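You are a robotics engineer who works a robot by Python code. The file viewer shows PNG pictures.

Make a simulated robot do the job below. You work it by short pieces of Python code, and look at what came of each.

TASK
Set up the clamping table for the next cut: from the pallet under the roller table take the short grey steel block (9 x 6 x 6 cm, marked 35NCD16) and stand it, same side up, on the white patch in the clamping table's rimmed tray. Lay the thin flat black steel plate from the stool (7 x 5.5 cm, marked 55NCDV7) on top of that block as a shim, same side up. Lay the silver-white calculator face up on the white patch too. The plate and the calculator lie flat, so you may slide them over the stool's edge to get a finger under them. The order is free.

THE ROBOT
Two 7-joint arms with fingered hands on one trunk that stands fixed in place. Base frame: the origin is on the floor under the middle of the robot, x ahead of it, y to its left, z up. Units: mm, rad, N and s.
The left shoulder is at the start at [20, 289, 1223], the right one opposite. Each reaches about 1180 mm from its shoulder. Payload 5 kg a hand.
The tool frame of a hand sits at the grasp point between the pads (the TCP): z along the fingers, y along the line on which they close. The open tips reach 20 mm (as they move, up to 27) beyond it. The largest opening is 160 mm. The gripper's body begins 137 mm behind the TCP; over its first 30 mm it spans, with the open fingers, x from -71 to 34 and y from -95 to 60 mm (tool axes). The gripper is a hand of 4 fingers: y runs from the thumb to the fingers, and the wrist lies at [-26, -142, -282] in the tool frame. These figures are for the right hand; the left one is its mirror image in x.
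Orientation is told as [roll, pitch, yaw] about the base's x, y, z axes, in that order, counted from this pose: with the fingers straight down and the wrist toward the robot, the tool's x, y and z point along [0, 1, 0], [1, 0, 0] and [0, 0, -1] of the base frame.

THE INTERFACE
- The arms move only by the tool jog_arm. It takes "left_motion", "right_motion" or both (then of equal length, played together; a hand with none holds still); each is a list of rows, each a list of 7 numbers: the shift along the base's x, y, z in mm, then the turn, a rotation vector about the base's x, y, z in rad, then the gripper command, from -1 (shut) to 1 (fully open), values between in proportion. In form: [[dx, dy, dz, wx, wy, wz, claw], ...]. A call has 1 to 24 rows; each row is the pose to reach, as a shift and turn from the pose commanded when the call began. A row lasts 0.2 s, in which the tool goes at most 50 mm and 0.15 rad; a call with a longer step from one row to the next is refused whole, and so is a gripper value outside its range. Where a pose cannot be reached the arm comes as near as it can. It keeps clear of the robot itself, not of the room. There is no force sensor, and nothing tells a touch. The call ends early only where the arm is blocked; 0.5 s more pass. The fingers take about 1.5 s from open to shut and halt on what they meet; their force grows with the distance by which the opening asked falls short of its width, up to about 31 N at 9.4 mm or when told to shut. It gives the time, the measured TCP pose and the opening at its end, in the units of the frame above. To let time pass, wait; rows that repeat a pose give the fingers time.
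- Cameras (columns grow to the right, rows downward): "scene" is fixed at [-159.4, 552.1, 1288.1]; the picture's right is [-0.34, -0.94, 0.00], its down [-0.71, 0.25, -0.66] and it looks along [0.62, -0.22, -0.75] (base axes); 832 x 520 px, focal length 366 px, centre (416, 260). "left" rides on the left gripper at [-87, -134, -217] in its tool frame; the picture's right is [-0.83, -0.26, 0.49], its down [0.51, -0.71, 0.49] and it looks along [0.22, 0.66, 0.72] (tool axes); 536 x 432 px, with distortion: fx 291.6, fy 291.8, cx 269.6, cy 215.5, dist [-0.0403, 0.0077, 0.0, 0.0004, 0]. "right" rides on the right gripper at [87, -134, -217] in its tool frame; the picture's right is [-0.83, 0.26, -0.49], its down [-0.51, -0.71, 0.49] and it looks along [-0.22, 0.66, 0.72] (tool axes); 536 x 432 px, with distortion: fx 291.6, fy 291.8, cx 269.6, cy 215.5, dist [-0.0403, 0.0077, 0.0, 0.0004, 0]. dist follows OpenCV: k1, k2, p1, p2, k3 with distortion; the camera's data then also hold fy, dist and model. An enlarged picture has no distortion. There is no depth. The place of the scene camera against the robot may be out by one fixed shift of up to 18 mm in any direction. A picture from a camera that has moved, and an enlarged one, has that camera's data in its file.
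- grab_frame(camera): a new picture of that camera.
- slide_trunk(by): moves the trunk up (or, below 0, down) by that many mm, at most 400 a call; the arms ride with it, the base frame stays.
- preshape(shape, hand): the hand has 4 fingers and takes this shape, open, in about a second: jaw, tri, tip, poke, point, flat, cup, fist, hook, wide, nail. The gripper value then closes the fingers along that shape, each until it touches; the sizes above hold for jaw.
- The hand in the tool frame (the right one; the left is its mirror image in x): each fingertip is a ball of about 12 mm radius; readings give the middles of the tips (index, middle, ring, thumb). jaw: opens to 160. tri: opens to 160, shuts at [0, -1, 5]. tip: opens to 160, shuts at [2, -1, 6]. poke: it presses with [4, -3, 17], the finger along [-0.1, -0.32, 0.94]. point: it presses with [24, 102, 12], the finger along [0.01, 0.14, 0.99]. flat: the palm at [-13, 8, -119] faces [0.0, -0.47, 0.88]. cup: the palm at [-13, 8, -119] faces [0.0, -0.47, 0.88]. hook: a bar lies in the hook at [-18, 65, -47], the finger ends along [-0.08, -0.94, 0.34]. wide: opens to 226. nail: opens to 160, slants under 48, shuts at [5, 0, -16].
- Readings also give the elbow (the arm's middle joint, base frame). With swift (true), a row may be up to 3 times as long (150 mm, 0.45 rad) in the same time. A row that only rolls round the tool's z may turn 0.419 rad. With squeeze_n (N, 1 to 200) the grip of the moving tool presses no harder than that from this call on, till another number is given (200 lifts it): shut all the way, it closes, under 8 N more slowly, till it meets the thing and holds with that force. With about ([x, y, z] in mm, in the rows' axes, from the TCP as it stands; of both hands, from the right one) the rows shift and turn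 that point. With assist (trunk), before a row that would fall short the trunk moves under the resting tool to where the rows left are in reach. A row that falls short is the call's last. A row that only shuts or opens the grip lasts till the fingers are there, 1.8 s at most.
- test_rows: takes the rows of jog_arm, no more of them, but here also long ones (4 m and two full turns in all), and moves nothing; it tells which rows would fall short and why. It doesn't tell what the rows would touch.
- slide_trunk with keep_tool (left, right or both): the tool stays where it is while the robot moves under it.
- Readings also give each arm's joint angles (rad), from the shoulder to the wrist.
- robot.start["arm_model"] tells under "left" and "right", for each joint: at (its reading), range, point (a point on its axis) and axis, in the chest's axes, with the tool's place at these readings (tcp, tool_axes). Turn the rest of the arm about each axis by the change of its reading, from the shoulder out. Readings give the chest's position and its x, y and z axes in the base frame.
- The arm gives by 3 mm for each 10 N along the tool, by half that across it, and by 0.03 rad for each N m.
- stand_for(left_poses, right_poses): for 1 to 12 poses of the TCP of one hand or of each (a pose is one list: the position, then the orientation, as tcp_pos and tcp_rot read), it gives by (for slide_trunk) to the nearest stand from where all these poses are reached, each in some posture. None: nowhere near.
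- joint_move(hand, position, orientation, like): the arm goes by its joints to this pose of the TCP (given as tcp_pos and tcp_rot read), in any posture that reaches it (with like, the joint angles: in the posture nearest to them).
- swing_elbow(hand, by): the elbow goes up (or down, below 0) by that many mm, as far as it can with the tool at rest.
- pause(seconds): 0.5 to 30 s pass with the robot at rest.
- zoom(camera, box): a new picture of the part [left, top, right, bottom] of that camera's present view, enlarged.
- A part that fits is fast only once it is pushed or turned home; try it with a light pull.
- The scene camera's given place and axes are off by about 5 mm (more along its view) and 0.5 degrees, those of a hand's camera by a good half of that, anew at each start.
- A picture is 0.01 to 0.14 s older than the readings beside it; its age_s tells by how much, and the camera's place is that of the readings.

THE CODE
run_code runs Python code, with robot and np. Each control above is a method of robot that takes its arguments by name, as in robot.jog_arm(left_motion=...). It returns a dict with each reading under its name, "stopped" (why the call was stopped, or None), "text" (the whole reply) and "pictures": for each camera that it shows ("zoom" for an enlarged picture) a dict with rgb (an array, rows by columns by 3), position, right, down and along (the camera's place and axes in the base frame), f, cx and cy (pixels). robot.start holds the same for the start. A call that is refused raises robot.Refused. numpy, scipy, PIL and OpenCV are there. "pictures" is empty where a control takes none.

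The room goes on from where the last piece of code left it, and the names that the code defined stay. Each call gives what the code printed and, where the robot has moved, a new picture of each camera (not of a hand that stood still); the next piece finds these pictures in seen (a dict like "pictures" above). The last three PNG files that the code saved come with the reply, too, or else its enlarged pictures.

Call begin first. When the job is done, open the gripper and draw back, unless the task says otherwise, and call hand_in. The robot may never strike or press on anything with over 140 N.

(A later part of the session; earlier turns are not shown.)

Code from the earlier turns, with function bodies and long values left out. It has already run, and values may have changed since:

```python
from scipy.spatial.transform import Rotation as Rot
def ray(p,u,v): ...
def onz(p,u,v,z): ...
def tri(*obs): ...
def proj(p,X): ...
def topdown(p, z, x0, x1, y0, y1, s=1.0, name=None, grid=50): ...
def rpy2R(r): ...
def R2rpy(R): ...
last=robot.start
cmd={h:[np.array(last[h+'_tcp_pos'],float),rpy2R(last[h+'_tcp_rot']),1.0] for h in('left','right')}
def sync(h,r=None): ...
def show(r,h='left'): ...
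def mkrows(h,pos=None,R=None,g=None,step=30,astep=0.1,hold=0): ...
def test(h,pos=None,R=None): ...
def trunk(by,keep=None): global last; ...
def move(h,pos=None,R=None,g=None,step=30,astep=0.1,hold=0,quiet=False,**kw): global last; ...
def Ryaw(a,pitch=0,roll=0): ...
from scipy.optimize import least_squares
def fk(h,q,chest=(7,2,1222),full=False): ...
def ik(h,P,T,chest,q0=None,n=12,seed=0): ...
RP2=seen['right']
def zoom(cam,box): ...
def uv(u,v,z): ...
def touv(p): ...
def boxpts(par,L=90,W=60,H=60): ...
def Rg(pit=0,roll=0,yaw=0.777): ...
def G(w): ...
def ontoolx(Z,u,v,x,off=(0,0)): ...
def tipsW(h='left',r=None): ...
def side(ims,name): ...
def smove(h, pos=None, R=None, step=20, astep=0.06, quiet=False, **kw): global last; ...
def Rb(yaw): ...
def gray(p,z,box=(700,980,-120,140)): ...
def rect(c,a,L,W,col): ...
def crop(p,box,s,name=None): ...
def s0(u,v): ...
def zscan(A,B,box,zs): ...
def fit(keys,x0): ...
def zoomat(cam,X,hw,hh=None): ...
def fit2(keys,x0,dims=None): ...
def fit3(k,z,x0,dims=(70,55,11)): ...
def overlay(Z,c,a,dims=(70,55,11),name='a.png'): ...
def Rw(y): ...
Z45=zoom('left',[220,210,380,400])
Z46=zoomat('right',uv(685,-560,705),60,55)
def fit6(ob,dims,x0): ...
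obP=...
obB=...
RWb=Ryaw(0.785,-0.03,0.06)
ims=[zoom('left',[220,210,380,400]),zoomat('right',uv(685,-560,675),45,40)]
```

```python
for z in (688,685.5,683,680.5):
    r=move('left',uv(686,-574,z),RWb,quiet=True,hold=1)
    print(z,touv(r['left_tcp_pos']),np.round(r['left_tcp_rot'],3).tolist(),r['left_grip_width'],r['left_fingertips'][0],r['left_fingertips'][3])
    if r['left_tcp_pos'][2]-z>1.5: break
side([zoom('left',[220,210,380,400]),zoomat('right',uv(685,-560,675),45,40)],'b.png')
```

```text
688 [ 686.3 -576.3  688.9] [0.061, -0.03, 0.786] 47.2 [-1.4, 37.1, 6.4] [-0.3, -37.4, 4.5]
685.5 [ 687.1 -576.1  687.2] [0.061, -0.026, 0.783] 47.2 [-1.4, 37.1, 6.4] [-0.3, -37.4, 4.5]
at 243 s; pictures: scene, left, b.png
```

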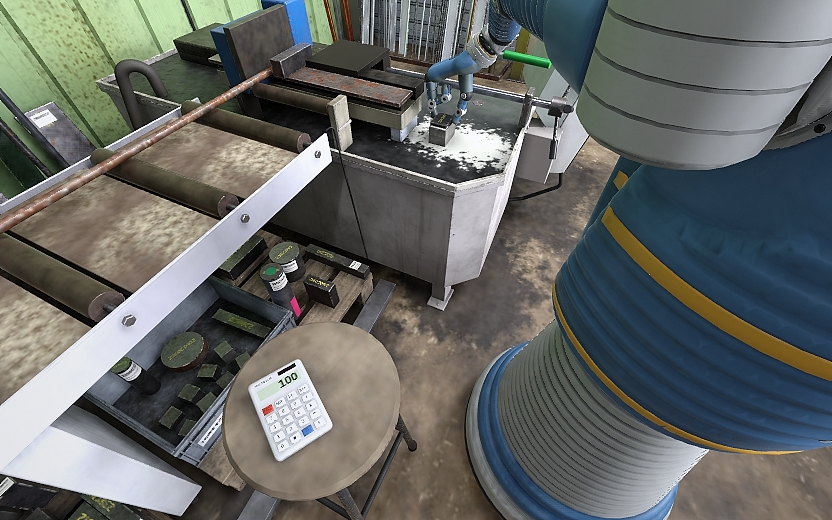

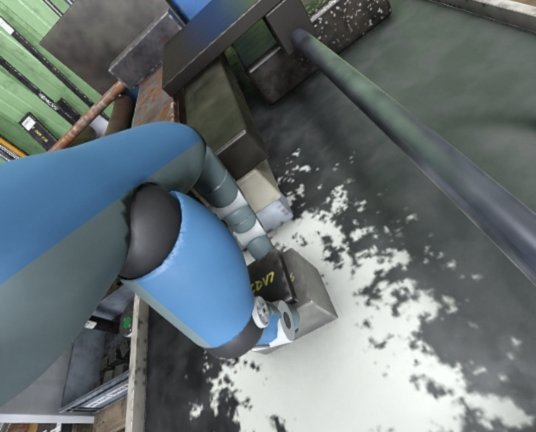

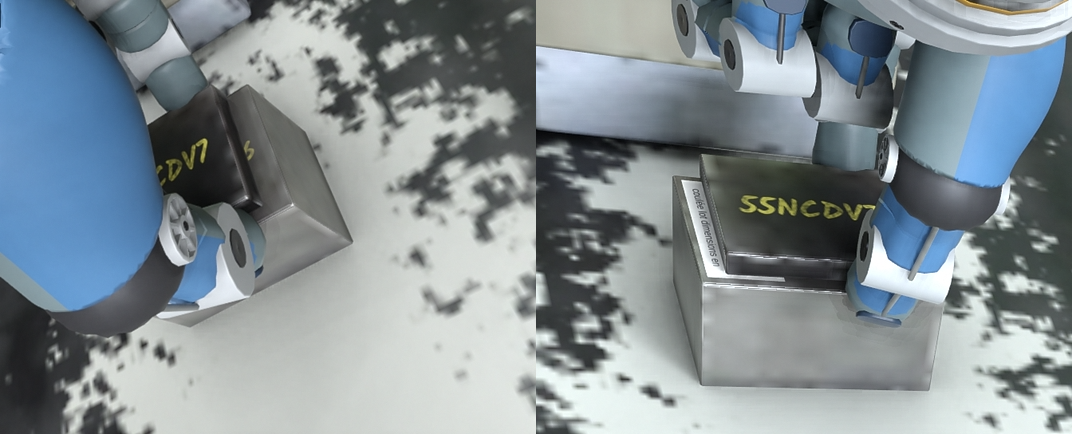

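```python
move('left',g=G(54),hold=2)
move('left',g=G(74),hold=2)
smove('left',uv(682,-574,730),RWb,step=10)
smove('left',uv(610,-520,790),Ryaw(0.785),step=20)
side([zoomat('left',uv(685,-560,675),70),zoomat('right',uv(685,-560,665),45,40)],'b.png')
```

```text
t 244.6 stop None | left [892.1  68.3 685.5] [0.06, -0.031, 0.784] w 52.6 elbow [ 441.8  150.6 1147.5] chest z 1200.0
t 245.8 stop None | left [892.   68.3 685.1] [0.062, -0.032, 0.786] w 74.8 elbow [ 442.4  147.8 1146.3] chest z 1200.0
t 247.8 stop None | left [889.7  65.2 730.8] [0.063, -0.031, 0.785] w 74.8 elbow [ 450.6  158.1 1203. ] chest z 1200.0
t 250.5 stop None | left [799.6  53.4 789. ] [-0.004, 0.001, 0.78] w 74.8 elbow [ 428.   178.1 1345.7] chest z 1201.4
at 251 s; pictures: scene, left, b.png
```

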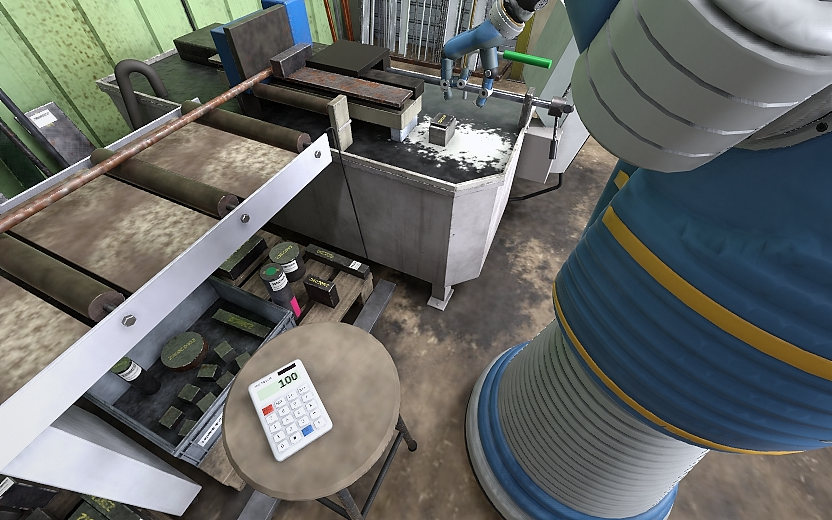

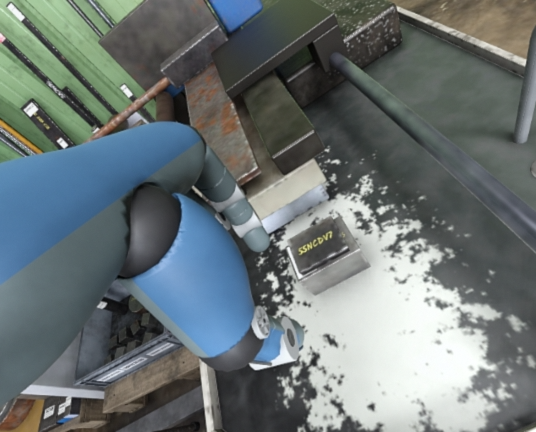

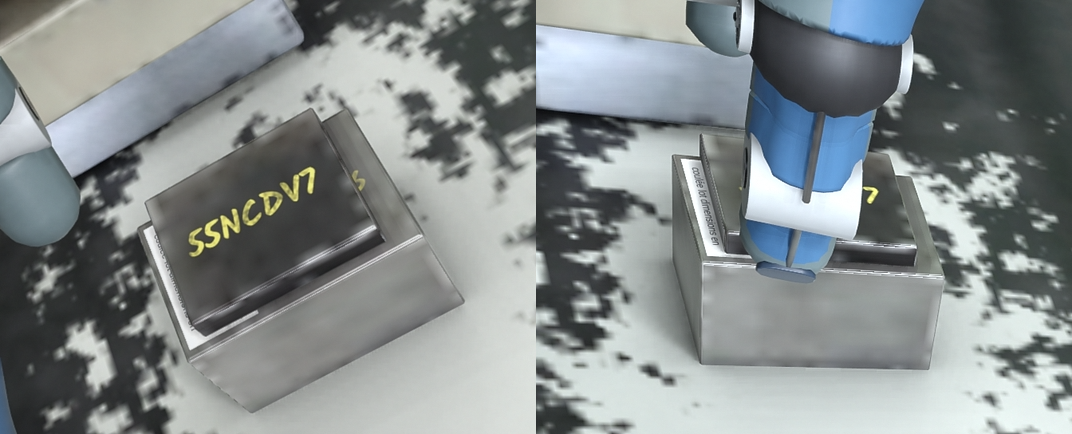

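```python
smove('left',[600,260,840],Ryaw(0.785),step=40)
trunk(170)
smove('left',[380,470,830],Ryaw(1.0),step=45)
test('left',[90,560,740],Ryaw(1.6))
smove('left',[90,560,740],Ryaw(1.6),step=40,astep=0.1)
CA=np.array([133,680,640.])
Z47=zoomat('left',CA,100)
side([Z47],'b.png')
```

```text
t 253.3 stop None | left [602.5 258.3 839.3] [-0.004, 0.003, 0.782] w 74.8 elbow [ 347.2  269.3 1512.5] chest z 1201.4
t 256.1 stop None | left [ 601.5  259.  1009.3] [-0.002, 0.003, 0.785] w 74.8 elbow [ 342.2  268.9 1677.8] chest z 1372.0
t 256.1 stop None | right [ 518.9 -304.1 1150.2] [-0.001, 0.005, -0.001] w 159.6 elbow [ 154.2 -512.5 1735.2] chest z 1372.0
t 259.7 stop None | left [380.7 471.1 829.9] [-0.002, -0.006, 0.998] w 74.7 elbow [ 418.   459.3 1487.3] chest z 1370.9
every row is in reach
left fingertips at the last pose, as now bent (base frame): [[89.0, 609.0, 734.0], [75.0, 554.0, 814.0], [46.0, 547.0, 827.0], [92.0, 509.0, 736.0]]
t 262.5 stop None | left [ 89.7 560.9 741.3] [0.002, -0.001, 1.597] w 74.7 elbow [ 323.4  606.  1285.1] chest z 1376.2
at 263 s; pictures: scene, right, left, b.png
```

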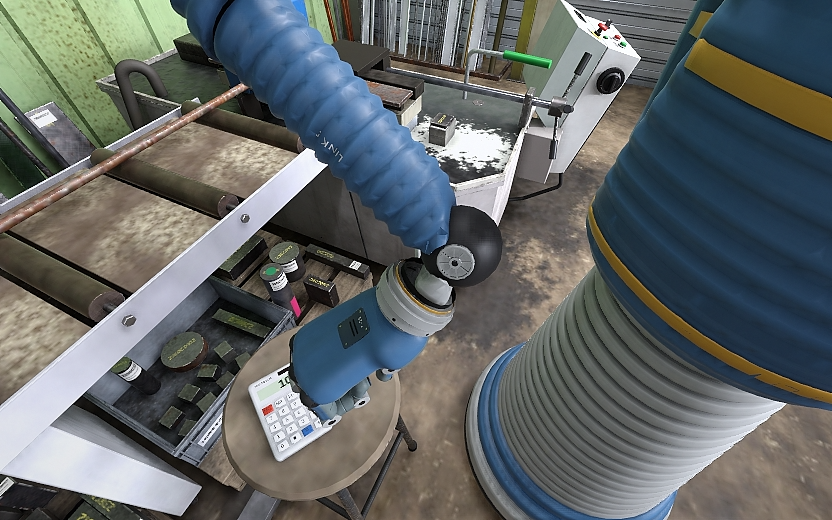

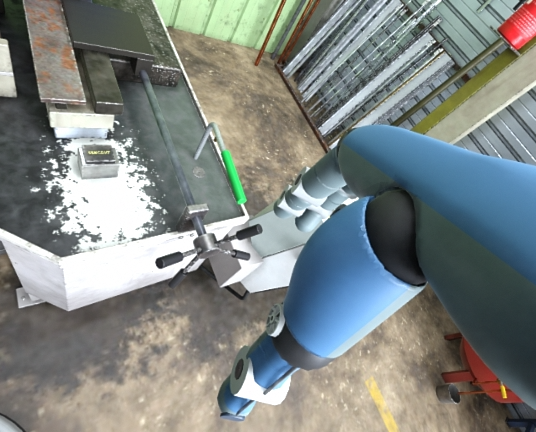

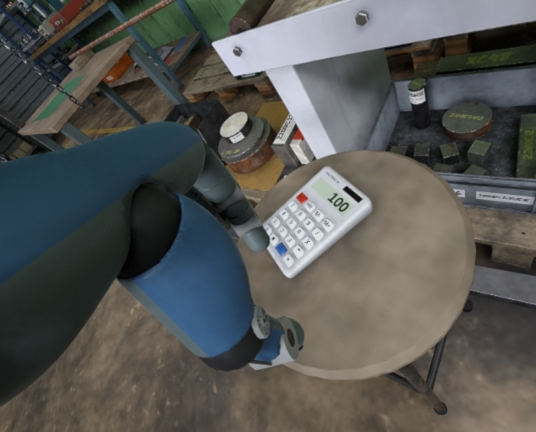

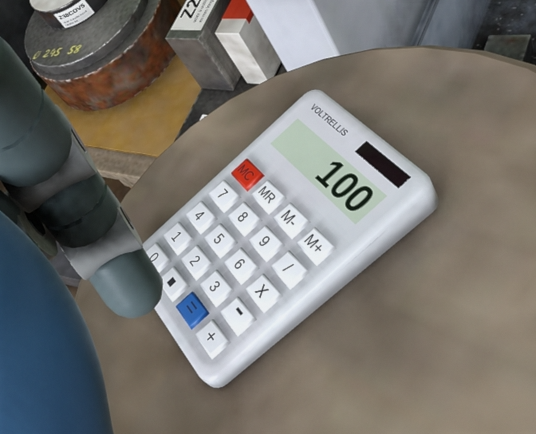

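```python
test('left',[20,720,760],Ryaw(0.7))
smove('left',[30,740,760],Ryaw(0.7),step=30,astep=0.1)
print(last['left_joint angles'])
Z48=zoomat('left',CA,105)
side([Z47,Z48],'b.png')
```

```text
every row is in reach
left fingertips at the last pose, as now bent (base frame): [[58.0, 751.0, 754.0], [7.0, 728.0, 834.0], [-17.0, 747.0, 847.0], [-19.0, 687.0, 756.0]]
t 265.8 stop None | left [ 30.6 739.4 759.7] [0.0, -0.004, 0.7] w 74.7 elbow [ 271.8  630.  1219.7] chest z 1373.8
[1.122, 0.815, -0.588, 2.021, -0.557, 1.682, 0.665]
at 266 s; pictures: scene, left, b.png
```

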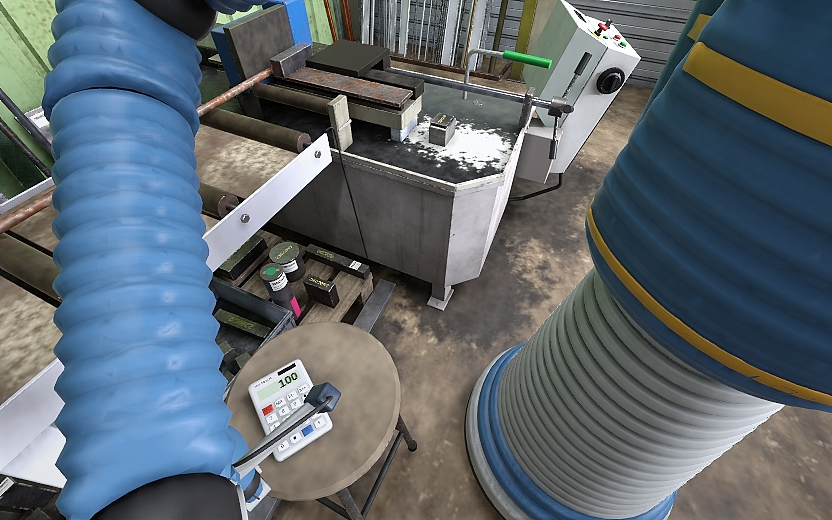

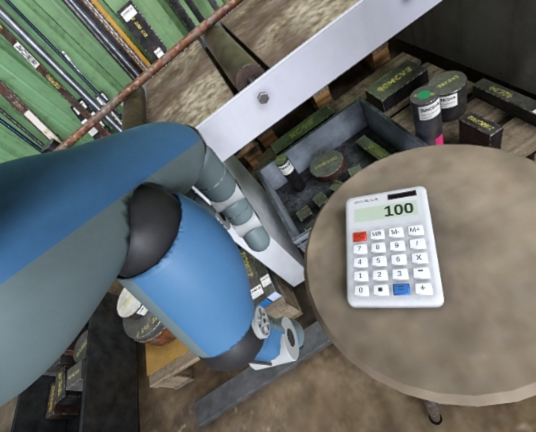

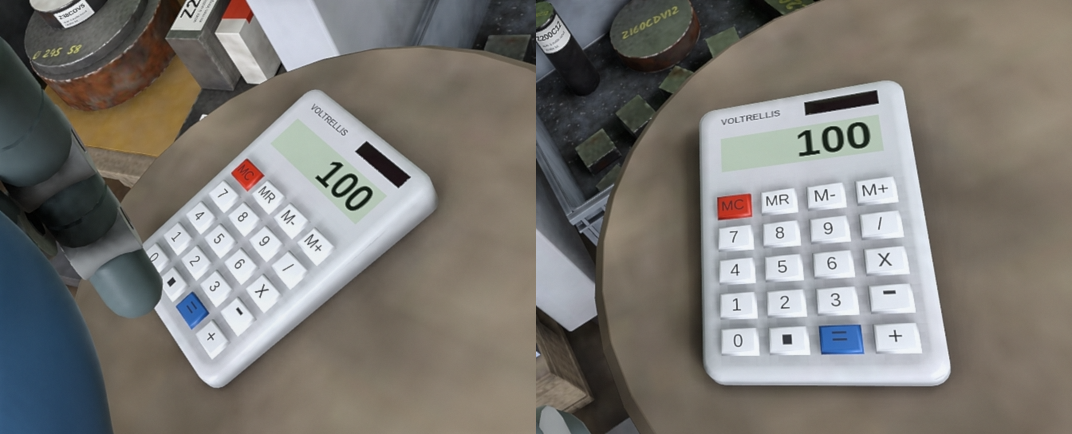

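```python
F={'solTL':((365,141),(804,102)),'solTR':((412,176),(878,90)),'solBR':((399,189),(879,104)),'dispTL':((297,118),(721,139)),'dispTR':((386,196),(880,114)),'dispBR':((355,224),(884,150)),'dispBL':((272,144),(721,172)),
'plus':((211,337),(895,336)),'dot':((172,283),(787,339)),'minus':((239,315),(889,293)),'X':((262,291),(885,260)),'five':((219,238),(783,267))}
FP={}
for n,(p,q) in F.items():
    X,e=tri((Z47,*p),(Z48,q[0]-536,q[1]));FP[n]=X;print(n,X,e)
topdown(Z48,637,20,240,590,780,4,'a.png',20)
topdown(Z47,628,20,240,590,780,4,'b.png',20)
```

```text
solTL [195.2 688.1 645.4] [0.6, 0.6]
solTR [204.7 655.2 644.3] [0.1, 0.1]
solBR [196.8 653.5 643.1] [0.4, 0.4]
dispTL [171.1 726.9 644.3] [0.4, 0.4]
dispTR [189.8 651.9 645.2] [0.2, 0.2]
dispBR [170.8 647.6 643.3] [0.3, 0.3]
dispBL [152.6 723.1 641. ] [0.7, 0.7]
plus [ 82.9 631.6 640.2] [0.5, 0.5]
dot [ 72.  673.6 639.7] [0.7, 0.7]
minus [100.8 635.7 640.4] [1.2, 1.2]
X [115.9 639.9 641.9] [0.2, 0.2]
five [105.3 681.9 642.2] [0.0, 0.0]
at 266 s; pictures: a.png, b.png
```

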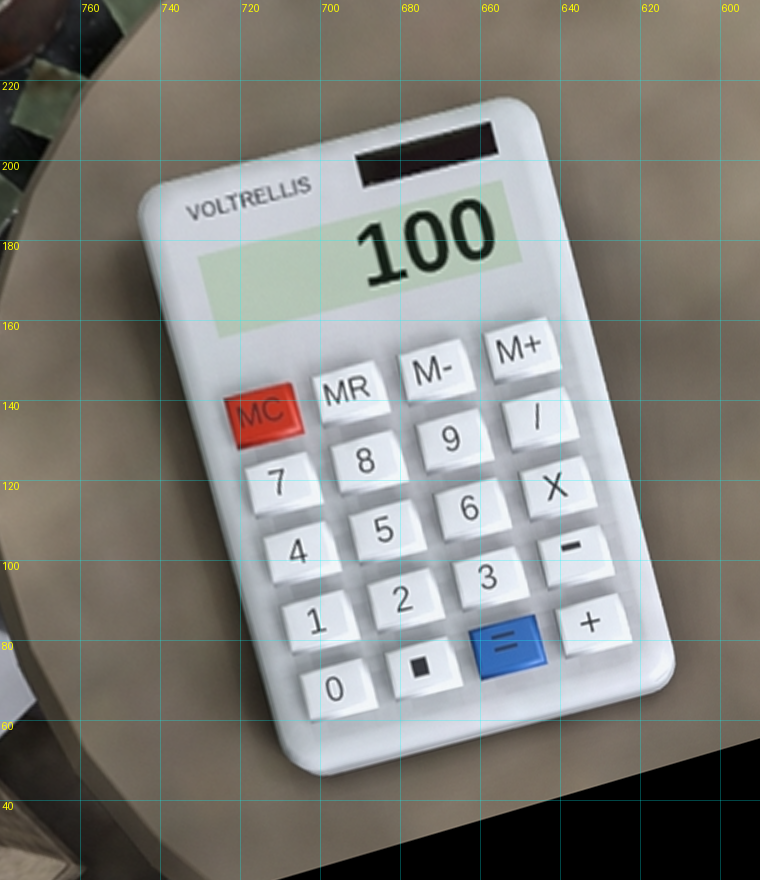

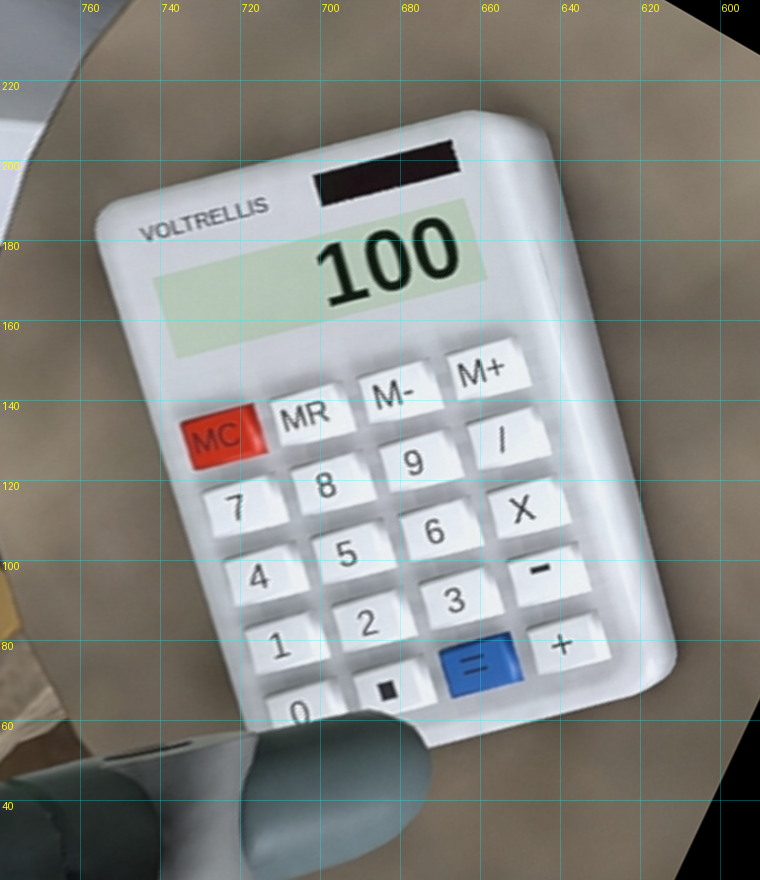

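```python
ac=0.244;AX=np.array([np.cos(ac),np.sin(ac)]);DC=np.array([171.1,687.4]);CC=DC-42.5*AX
PX=DC-12*AX;RC=Ryaw(ac+np.pi/2)
r=robot.preshape(shape='tri',hand='left')
move('left',g=G(122),hold=1,squeeze_n=200)
test('left',[*PX,730],RC)
smove('left',[*PX,730],RC,step=25,astep=0.1)
smove('left',[*PX,682],RC,step=12)
print(last['left_fingertips'],last['left_joint angles'])
overlay(zoomat('left',[*CC,640],130),[*CC,640],ac,(149,101,14))
```

```text
t 268.0 stop None | left [ 30.4 739.5 760.5] [-0.001, -0.002, 0.7] w 121.4 elbow [ 272.3  626.1 1219.3] chest z 1373.8
every row is in reach
left fingertips at the last pose, as now bent (base frame): [[157.0, 759.0, 723.0], [128.0, 752.0, 724.0], [119.0, 663.0, 817.0], [178.0, 612.0, 725.0]]
t 271.8 stop None | left [158.9 684.5 729.5] [-0.001, -0.003, 1.814] w 121.3 elbow [ 378.9  556.9 1365.7] chest z 1373.5
t 273.3 stop None | left [161.  682.8 680.6] [0.001, -0.002, 1.811] w 121.3 elbow [ 380.1  550.6 1318.2] chest z 1371.6
[[-15.1, 72.6, 7.1], [14.7, 72.7, 6.5], [45.3, -10.4, -87.0], [0.3, -74.4, 4.9]] [1.515, 0.609, -0.265, 2.073, 0.433, 0.824, 0.911]
at 273 s; pictures: scene, left, a.png
```

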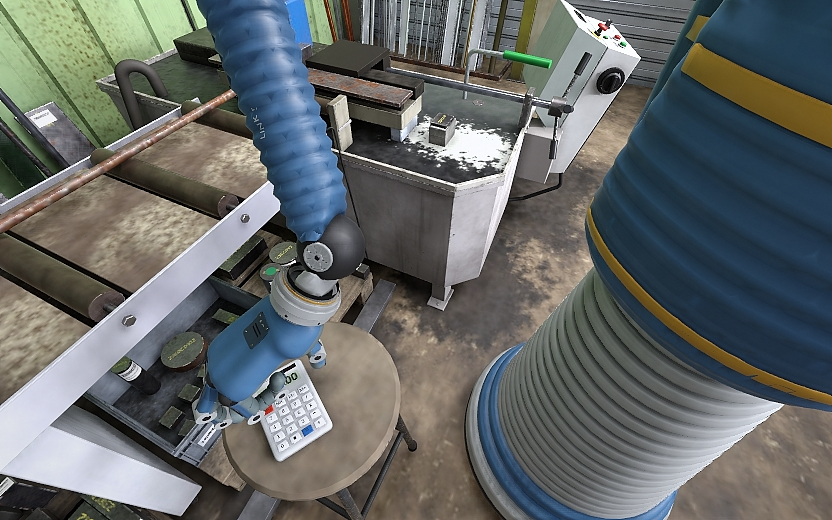

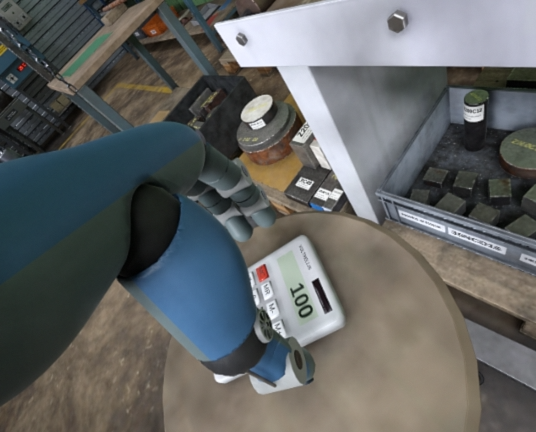

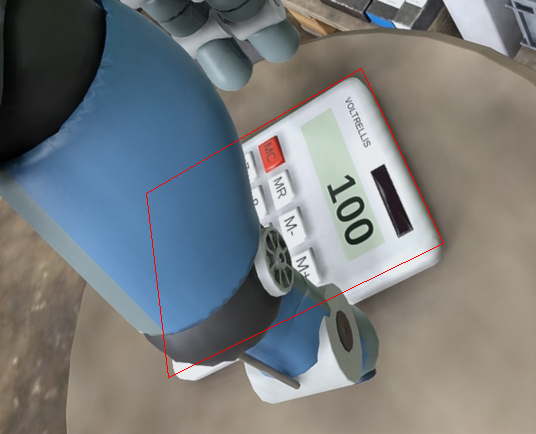

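```python
ok=True
for z in (672,664,658,653,649,646):
    r=move('left',[*PX,z],RC,quiet=True,hold=1)
    print(z,r['left_tcp_pos'],np.round(r['left_tcp_rot'],3).tolist(),tipsW()[[0,1,3],2])
    if z>650 and (r['left_tcp_pos'][2]-z>3.3 or abs(r['left_tcp_rot'][1])>0.012): ok=False;break
ims=[zoom('left',[200,180,370,400])]
if ok:
    r=move('left',g=G(93),hold=5);print(r['left_fingertips'])
    ims.append(zoom('left',[200,180,370,400]))
    for z in (649,652,656,662):
        r=move('left',[*PX,z],RC,quiet=True)
        print(z,r['left_tcp_pos'],r['left_grip_width'],r['left_fingertips'])
    ims.append(zoom('left',[200,180,370,400]))
side(ims,'a.png')
```

```text
672 [160.7, 683.4, 670.6] [0.001, -0.002, 1.811] [663.6 664.3 665.6]
664 [161.3, 684.8, 664.1] [0.003, -0.002, 1.811] [657.1 657.8 659.1]
658 [160.7, 684.5, 657.4] [0.001, -0.002, 1.811] [650.4 651.1 652.4]
653 [159.0, 684.2, 652.2] [0.003, -0.004, 1.811] [645.3 646.  647. ]
649 [160.1, 684.6, 649.0] [0.001, -0.004, 1.811] [642.2 642.8 643.8]
646 [161.6, 685.9, 648.3] [0.002, -0.009, 1.811] [641.8 643.6 642.7]
t 279.0 stop None | left [160.  684.3 649.1] [0.001, -0.003, 1.81] w 95.4 elbow [ 373.2  548.2 1286.3] chest z 1372.0
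[[-16.5, 60.4, 5.6], [15.0, 60.0, 5.6], [45.6, -7.1, -102.7], [0.0, -60.8, 4.8]]
649 [160.2, 684.1, 649.2] 95.5 [[-14.8, 59.8, 5.5], [15.0, 60.0, 5.6], [45.6, -7.1, -102.7], [0.0, -60.8, 4.8]]
652 [158.8, 684.8, 650.6] 95.5 [[-14.8, 59.8, 5.5], [15.0, 60.0, 5.6], [45.6, -7.1, -102.7], [0.0, -60.8, 4.8]]
656 [159.7, 685.4, 654.6] 95.5 [[-14.8, 59.8, 5.5], [15.0, 60.0, 5.6], [45.6, -7.1, -102.7], [0.0, -60.8, 4.8]]
662 [160.0, 686.0, 661.0] 95.5 [[-14.8, 59.8, 5.5], [15.0, 60.0, 5.6], [45.6, -7.1, -102.7], [0.0, -60.8, 4.8]]
at 282 s; pictures: scene, left, a.png
```

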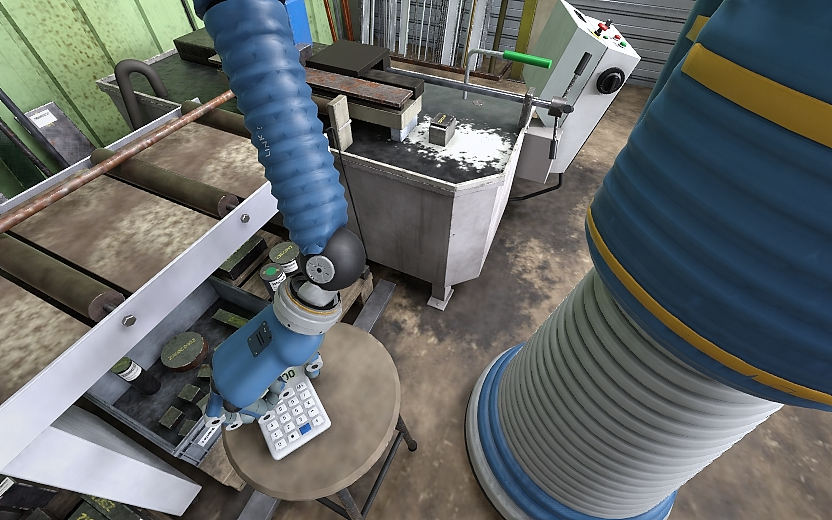

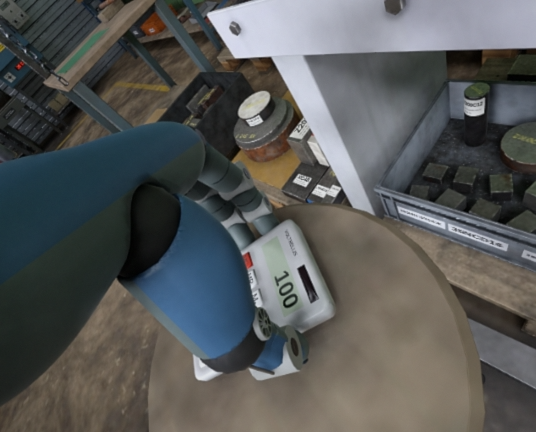

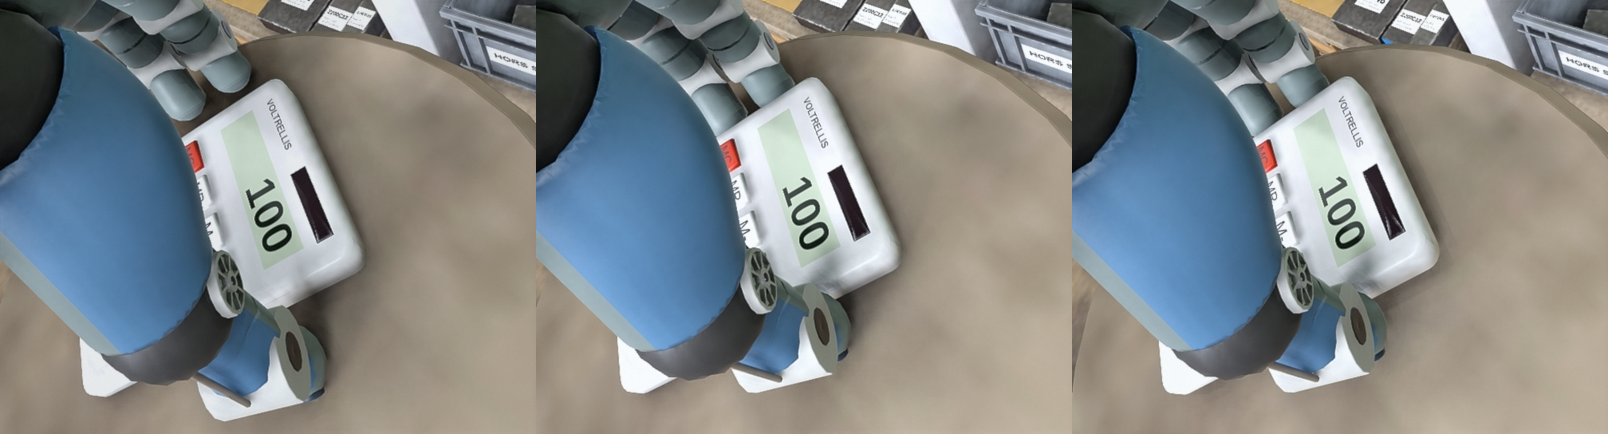

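```python
ims=[ims[-1]]
smove('left',[170,640,672],RC,step=15)
ims.append(zoom('left',[200,180,370,400]))
smove('left',[170,640,700],RC,step=20)
smove('left',[160,655,680],Ryaw(1.3),step=20,astep=0.1)
robot.pause(seconds=4)
ims.append(zoom('left',[200,180,370,400]))
side(ims,'a.png');print(last['left_grip_width'],last['left_fingertips'])
side([zoom('scene',[220,320,410,480])],'b.png')
```

```text
t 283.4 stop None | left [170.  640.4 671. ] [-0.001, -0.005, 1.81] w 95.5 elbow [ 395.5  525.2 1305.3] chest z 1373.2
t 284.4 stop None | left [169.4 640.2 698.3] [-0.001, -0.003, 1.81] w 95.5 elbow [ 397.3  527.9 1330.6] chest z 1373.2
t 286.6 stop None | left [159.8 654.8 680.5] [0.002, -0.001, 1.301] w 95.5 elbow [ 383.4  526.  1258.3] chest z 1373.2
95.5 [[-14.8, 59.8, 5.5], [16.0, 60.0, 6.3], [45.6, -7.1, -102.7], [0.0, -60.8, 4.8]]
at 291 s; pictures: scene, left, a.png, b.png
```

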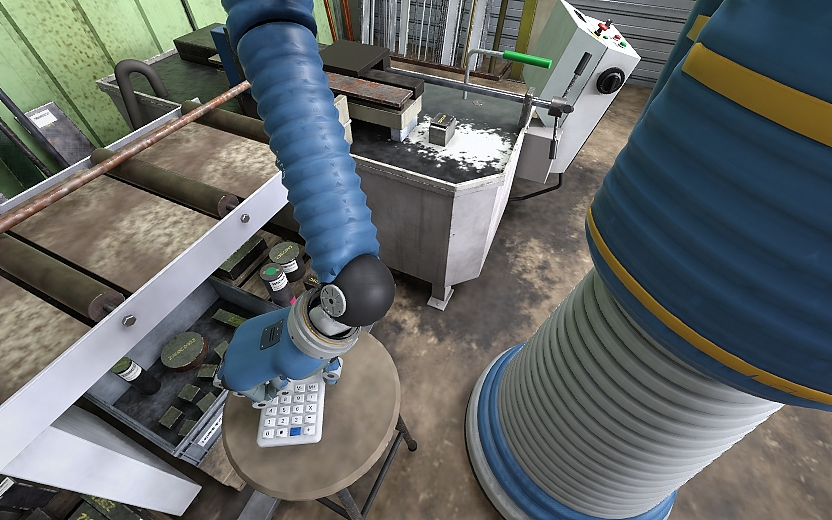

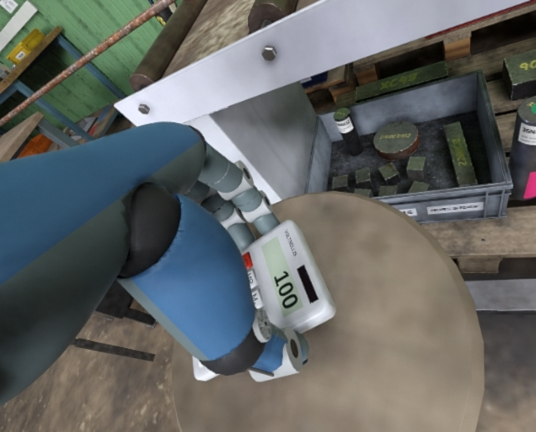

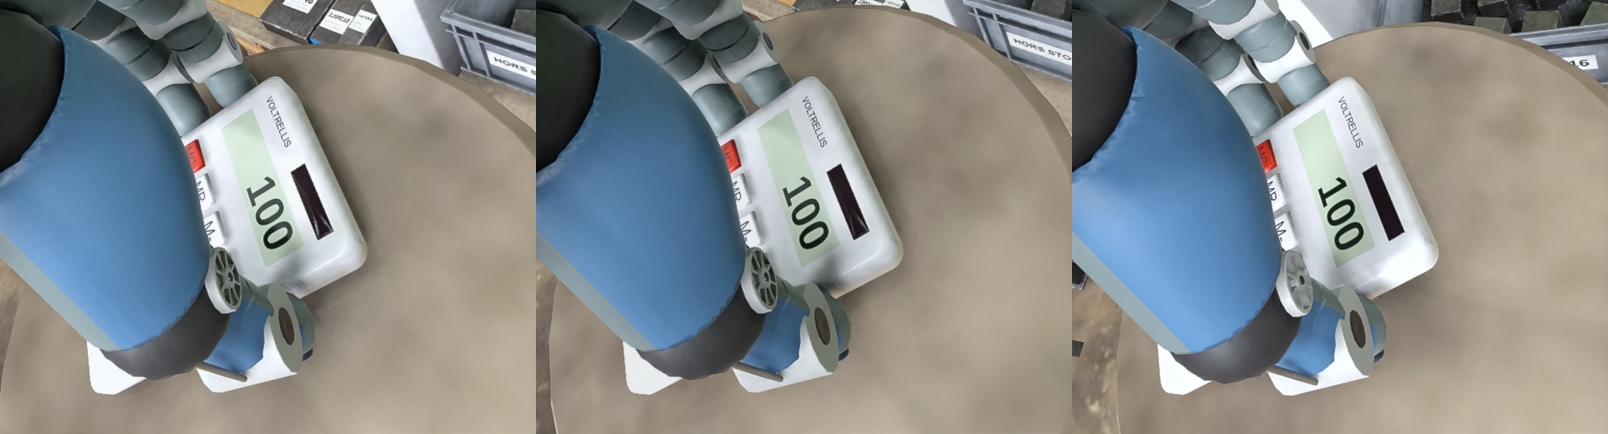

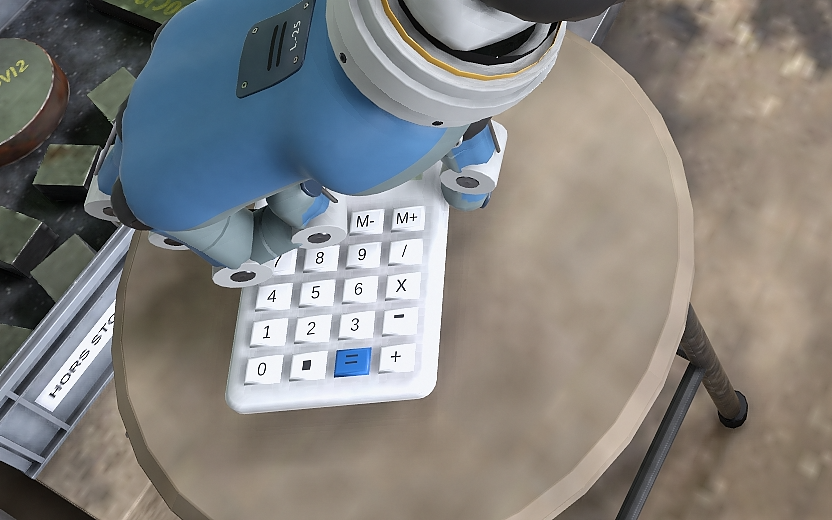

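```python
RPH=robot.grab_frame(camera='right')['pictures']['right']
for n,p,q in [('hub',(229,212),(205,243)),('h1',(177,231),(158,264)),('h2',(187,265),(170,284)),('h3',(275,235),(261,230))]:
    X,e=tri((RP2,*p),(RPH,*q));print(n,touv(X),X,e)
test('right',[490,-390,1150])
smove('right',[490,-390,1150],step=30)
RCb=Ryaw(0.785)
smove('left',[230,580,790],Ryaw(1.05),step=15)
smove('left',[600,250,870],RCb,step=30)
ims=[ims[-1],zoom('left',[200,180,370,400])]
side(ims,'a.png')
print(robot.stand_for(left_poses=[[*uv(548,-605,628),0,0,0.785]])['text'])
```

```text
hub [ 349.2 -722.9  752.1] [ 755.3 -272.1  752.1] [0.3, 0.3]
h1 [ 313.8 -594.1  784.4] [ 639.9 -204.8  784.4] [0.3, 0.3]
h2 [ 312.7 -667.7  587.6] [ 690.6 -258.2  587.6] [2.5, 2.5]
h3 [ 367.9 -972.1  601.4] [ 943.1 -437.1  601.4] [43.5, 43.5]
every row is in reach
right fingertips at the last pose, as now bent (base frame): [[582.0, -377.0, 1145.0], [583.0, -407.0, 1144.0], [584.0, -436.0, 1150.0], [398.0, -388.0, 1148.0]]
t 292.5 stop None | right [ 490.9 -387.5 1151.5] [0.001, 0.0, -0.003] w 159.6 elbow [ 118.4 -435.6 1786.6] chest z 1372.1
t 296.1 stop None | left [230.5 580.4 791. ] [0.004, 0.002, 1.048] w 94.9 elbow [ 435.8  454.8 1355.3] chest z 1372.9
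t 302.2 stop None | left [600.2 249.7 869.6] [-0.004, -0.002, 0.779] w 94.8 elbow [ 419.1  204.4 1564.3] chest z 1373.1
by: -300.0
at 302 s; pictures: scene, right, left, a.png
```

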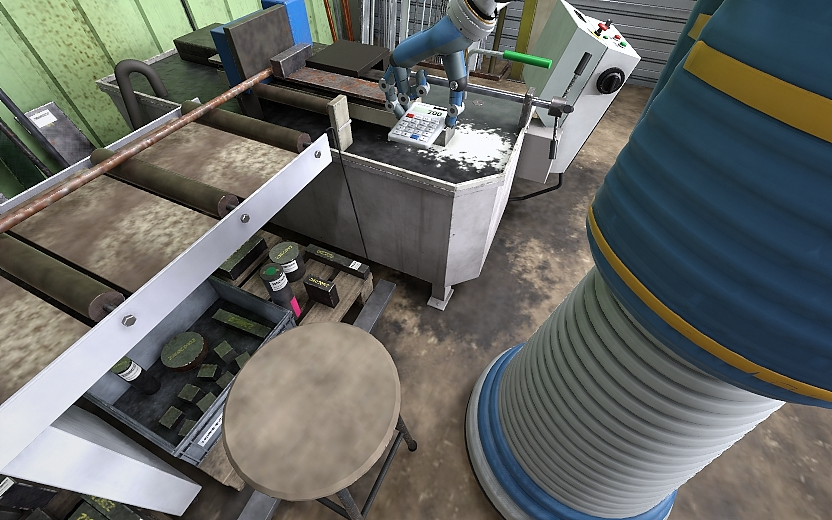

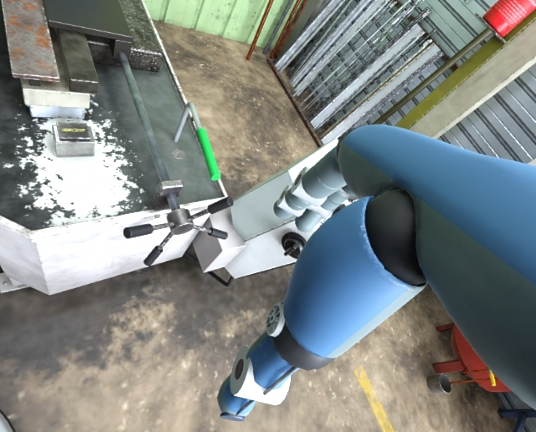

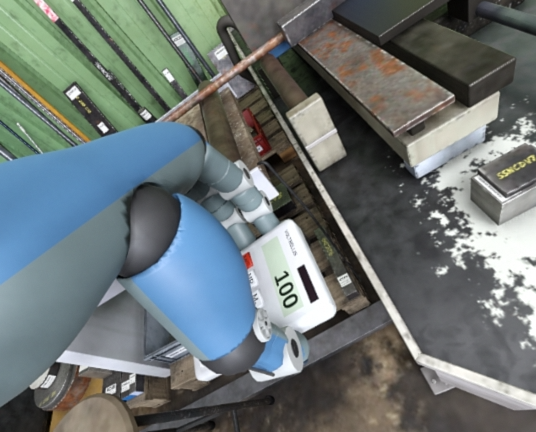

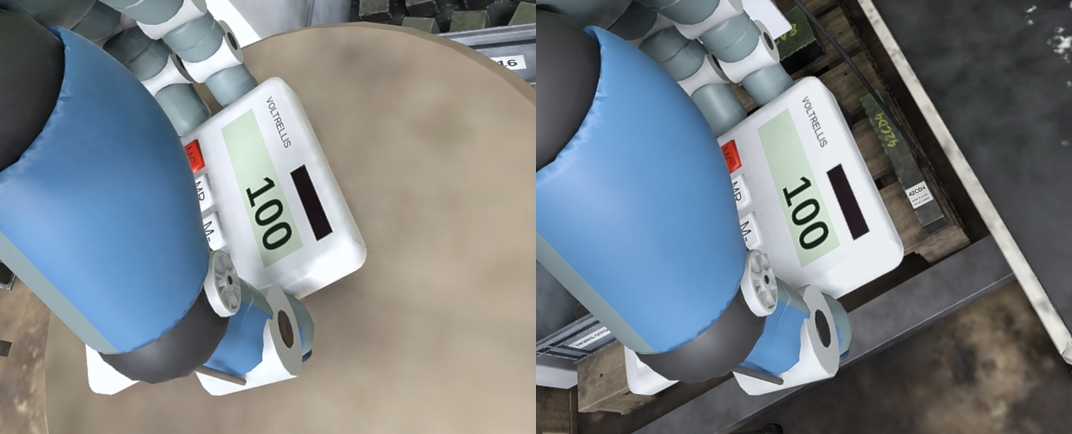

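```python
Z50=zoom('scene',[505,50,615,170]);Z51=zoom('right',[110,165,250,285])
side([Z50],'a.png');side([Z51],'b.png');crop(RP2,(160,150,300,285),4,'c.png')
```

```text
at 302 s; pictures: a.png, b.png, c.png
```

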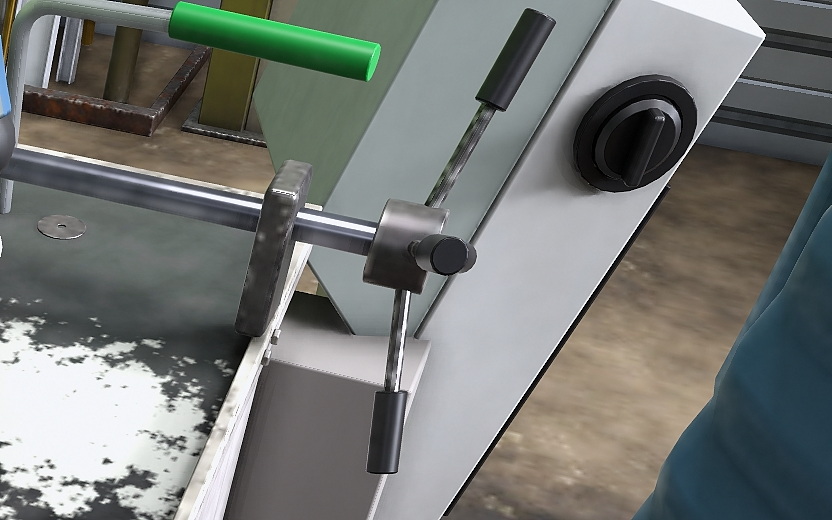

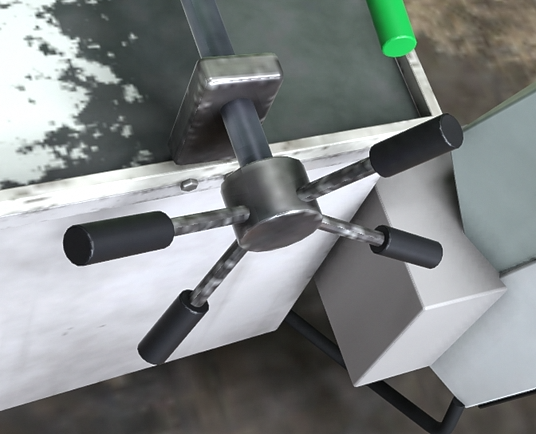

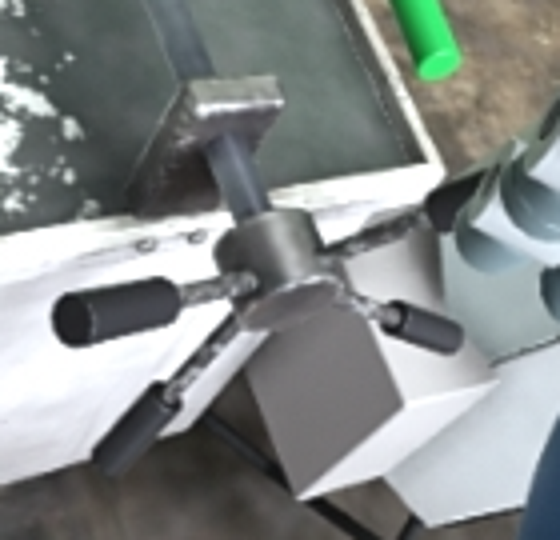

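```python
def r2(u,v): return (RP2,160+u/4,150+v/4)
for n,o in [('upleft',[(Z50,449,256),(Z51,78,245),r2(73,318)]),('downleft',[(Z50,382,470),(Z51,153,352),r2(108,462)]),('upright',[(Z50,540,15),(Z51,451,131)]),('green',[(Z50,373,62),(Z51,399,46),r2(439,65)]),('post',[(Z50,283,192),(Z51,207,80),r2(195,108)])]:
    X,e=tri(*o);print(n,touv(X),X,e)
    if len(o)>2: print('   hand only',touv(tri(*o[1:])[0]))
```

```text
upleft [ 320.  -598.5  783.1] [ 647.4 -203.7  783.1] [5.2, 2.0, 3.2]
   hand only [ 316.5 -597.2  784.7]
downleft [ 319.4 -675.9  572.9] [ 701.2 -259.4  572.9] [8.1, 2.5, 5.6]
   hand only [ 313.9 -673.5  577. ]
upright [ 322.  -808.8  863.9] [ 796.  -352.5  863.9] [4.5, 4.5]
green [ 426.9 -836.6  803.4] [ 890.4 -298.9  803.4] [7.5, 2.7, 4.7]
   hand only [ 424.7 -836.8  800.1]
post [ 449.1 -716.2  746.2] [ 822.  -197.4  746.2] [11.5, 4.2, 7.3]
   hand only [ 447.7 -717.8  738.1]
at 302 s; pictures: none, as the robot has not moved
```

```python
trunk(-270,'left')
cmd['left'][1]=RCb
test('left',uv(548,-605,626),RCb)
smove('left',uv(540,-560,760),RCb,step=22)
smove('left',uv(546,-603,690),RCb,step=12)
print(last['left_joint angles'])
side([zoom('left',[190,150,420,420]),zoomat('right',uv(580,-575,650),80,70)],'a.png')
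```

```text
t 306.7 stop None | left [601.7 250.1 870.7] [0.001, -0.001, 0.781] w 94.8 elbow [ 247.9  255.3 1490.3] chest z 1103.4
t 306.7 stop None | right [ 492.1 -389.6  880.7] [0.0, 0.0, -0.003] w 159.6 elbow [ 128.8 -432.7 1517.6] chest z 1103.4
every row is in reach
left fingertips at the last pose, as now bent (base frame): [[867.0, -17.0, 619.0], [846.0, 4.0, 619.0], [777.0, -22.0, 728.0], [771.0, -93.0, 621.0]]
t 311.9 stop None | left [776.3 -22.  758.2] [-0.001, -0.003, 0.781] w 94.9 elbow [ 416.2  158.2 1269.6] chest z 1102.8
t 314.5 stop None | left [810.4 -49.6 688.5] [0.003, -0.003, 0.784] w 94.9 elbow [ 438.9  144.3 1171.1] chest z 1101.0
[1.799, -0.284, 0.696, 0.965, 1.695, 1.197, -1.133]
at 314 s; pictures: scene, right, left, a.png
```

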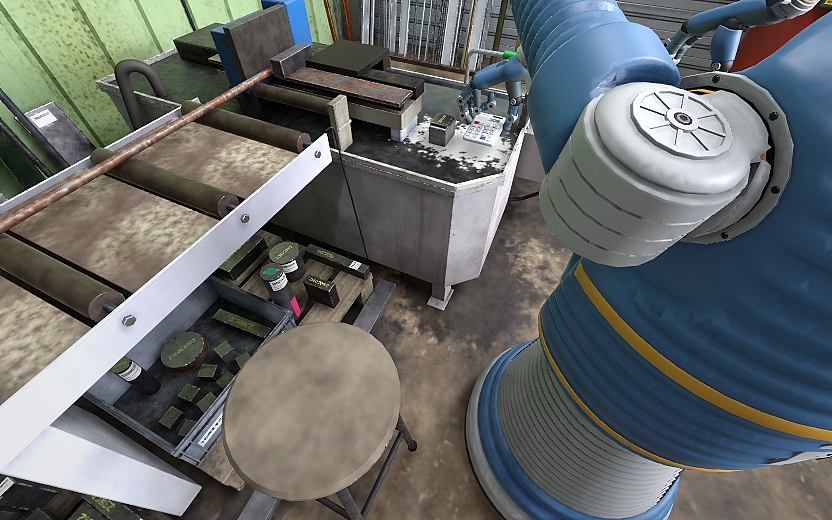

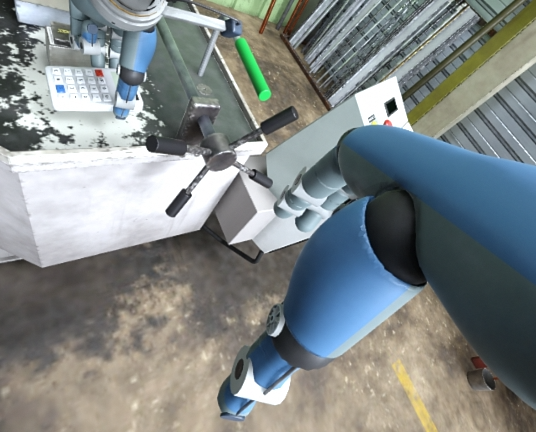

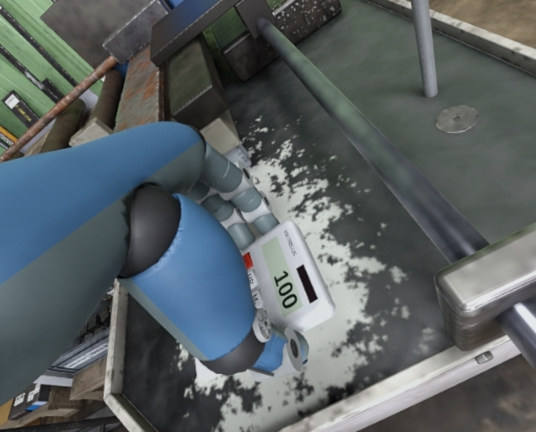

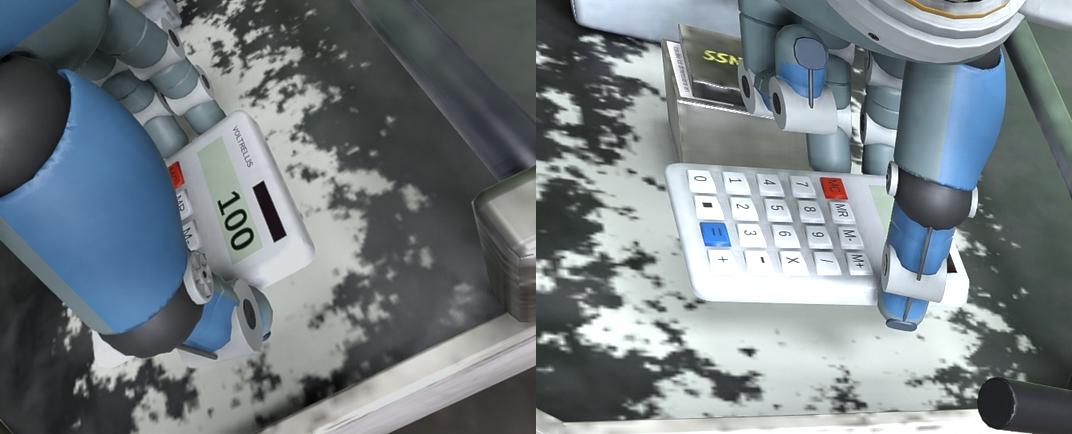

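```python
smove('left',uv(550,-603,644),RCb,step=10)
for z in (638,634,631,629,627,625):
    r=move('left',uv(550,-603,z),RCb,quiet=True,hold=1)
    print(z,touv(r['left_tcp_pos']),np.round(r['left_tcp_rot'],3).tolist(),r['left_grip_width'])
    if r['left_tcp_pos'][2]-z>1.5: break
side([zoom('left',[190,150,420,420]),zoomat('right',uv(580,-575,630),80,70)],'a.png')
```

```text
t 316.4 stop None | left [813.1 -45.9 643.5] [-0.001, -0.002, 0.782] w 94.9 elbow [ 443.3  135.2 1138.6] chest z 1101.0
638 [ 549.6 -602.4  638.3] [0.001, -0.002, 0.782] 94.9
634 [ 550.1 -603.8  633.2] [0.003, -0.002, 0.782] 94.9
631 [ 550.9 -602.8  631.6] [0.0, -0.004, 0.782] 94.9
629 [ 551.1 -602.8  631.5] [0.0, -0.004, 0.782] 94.9
at 319 s; pictures: scene, left, a.png
```

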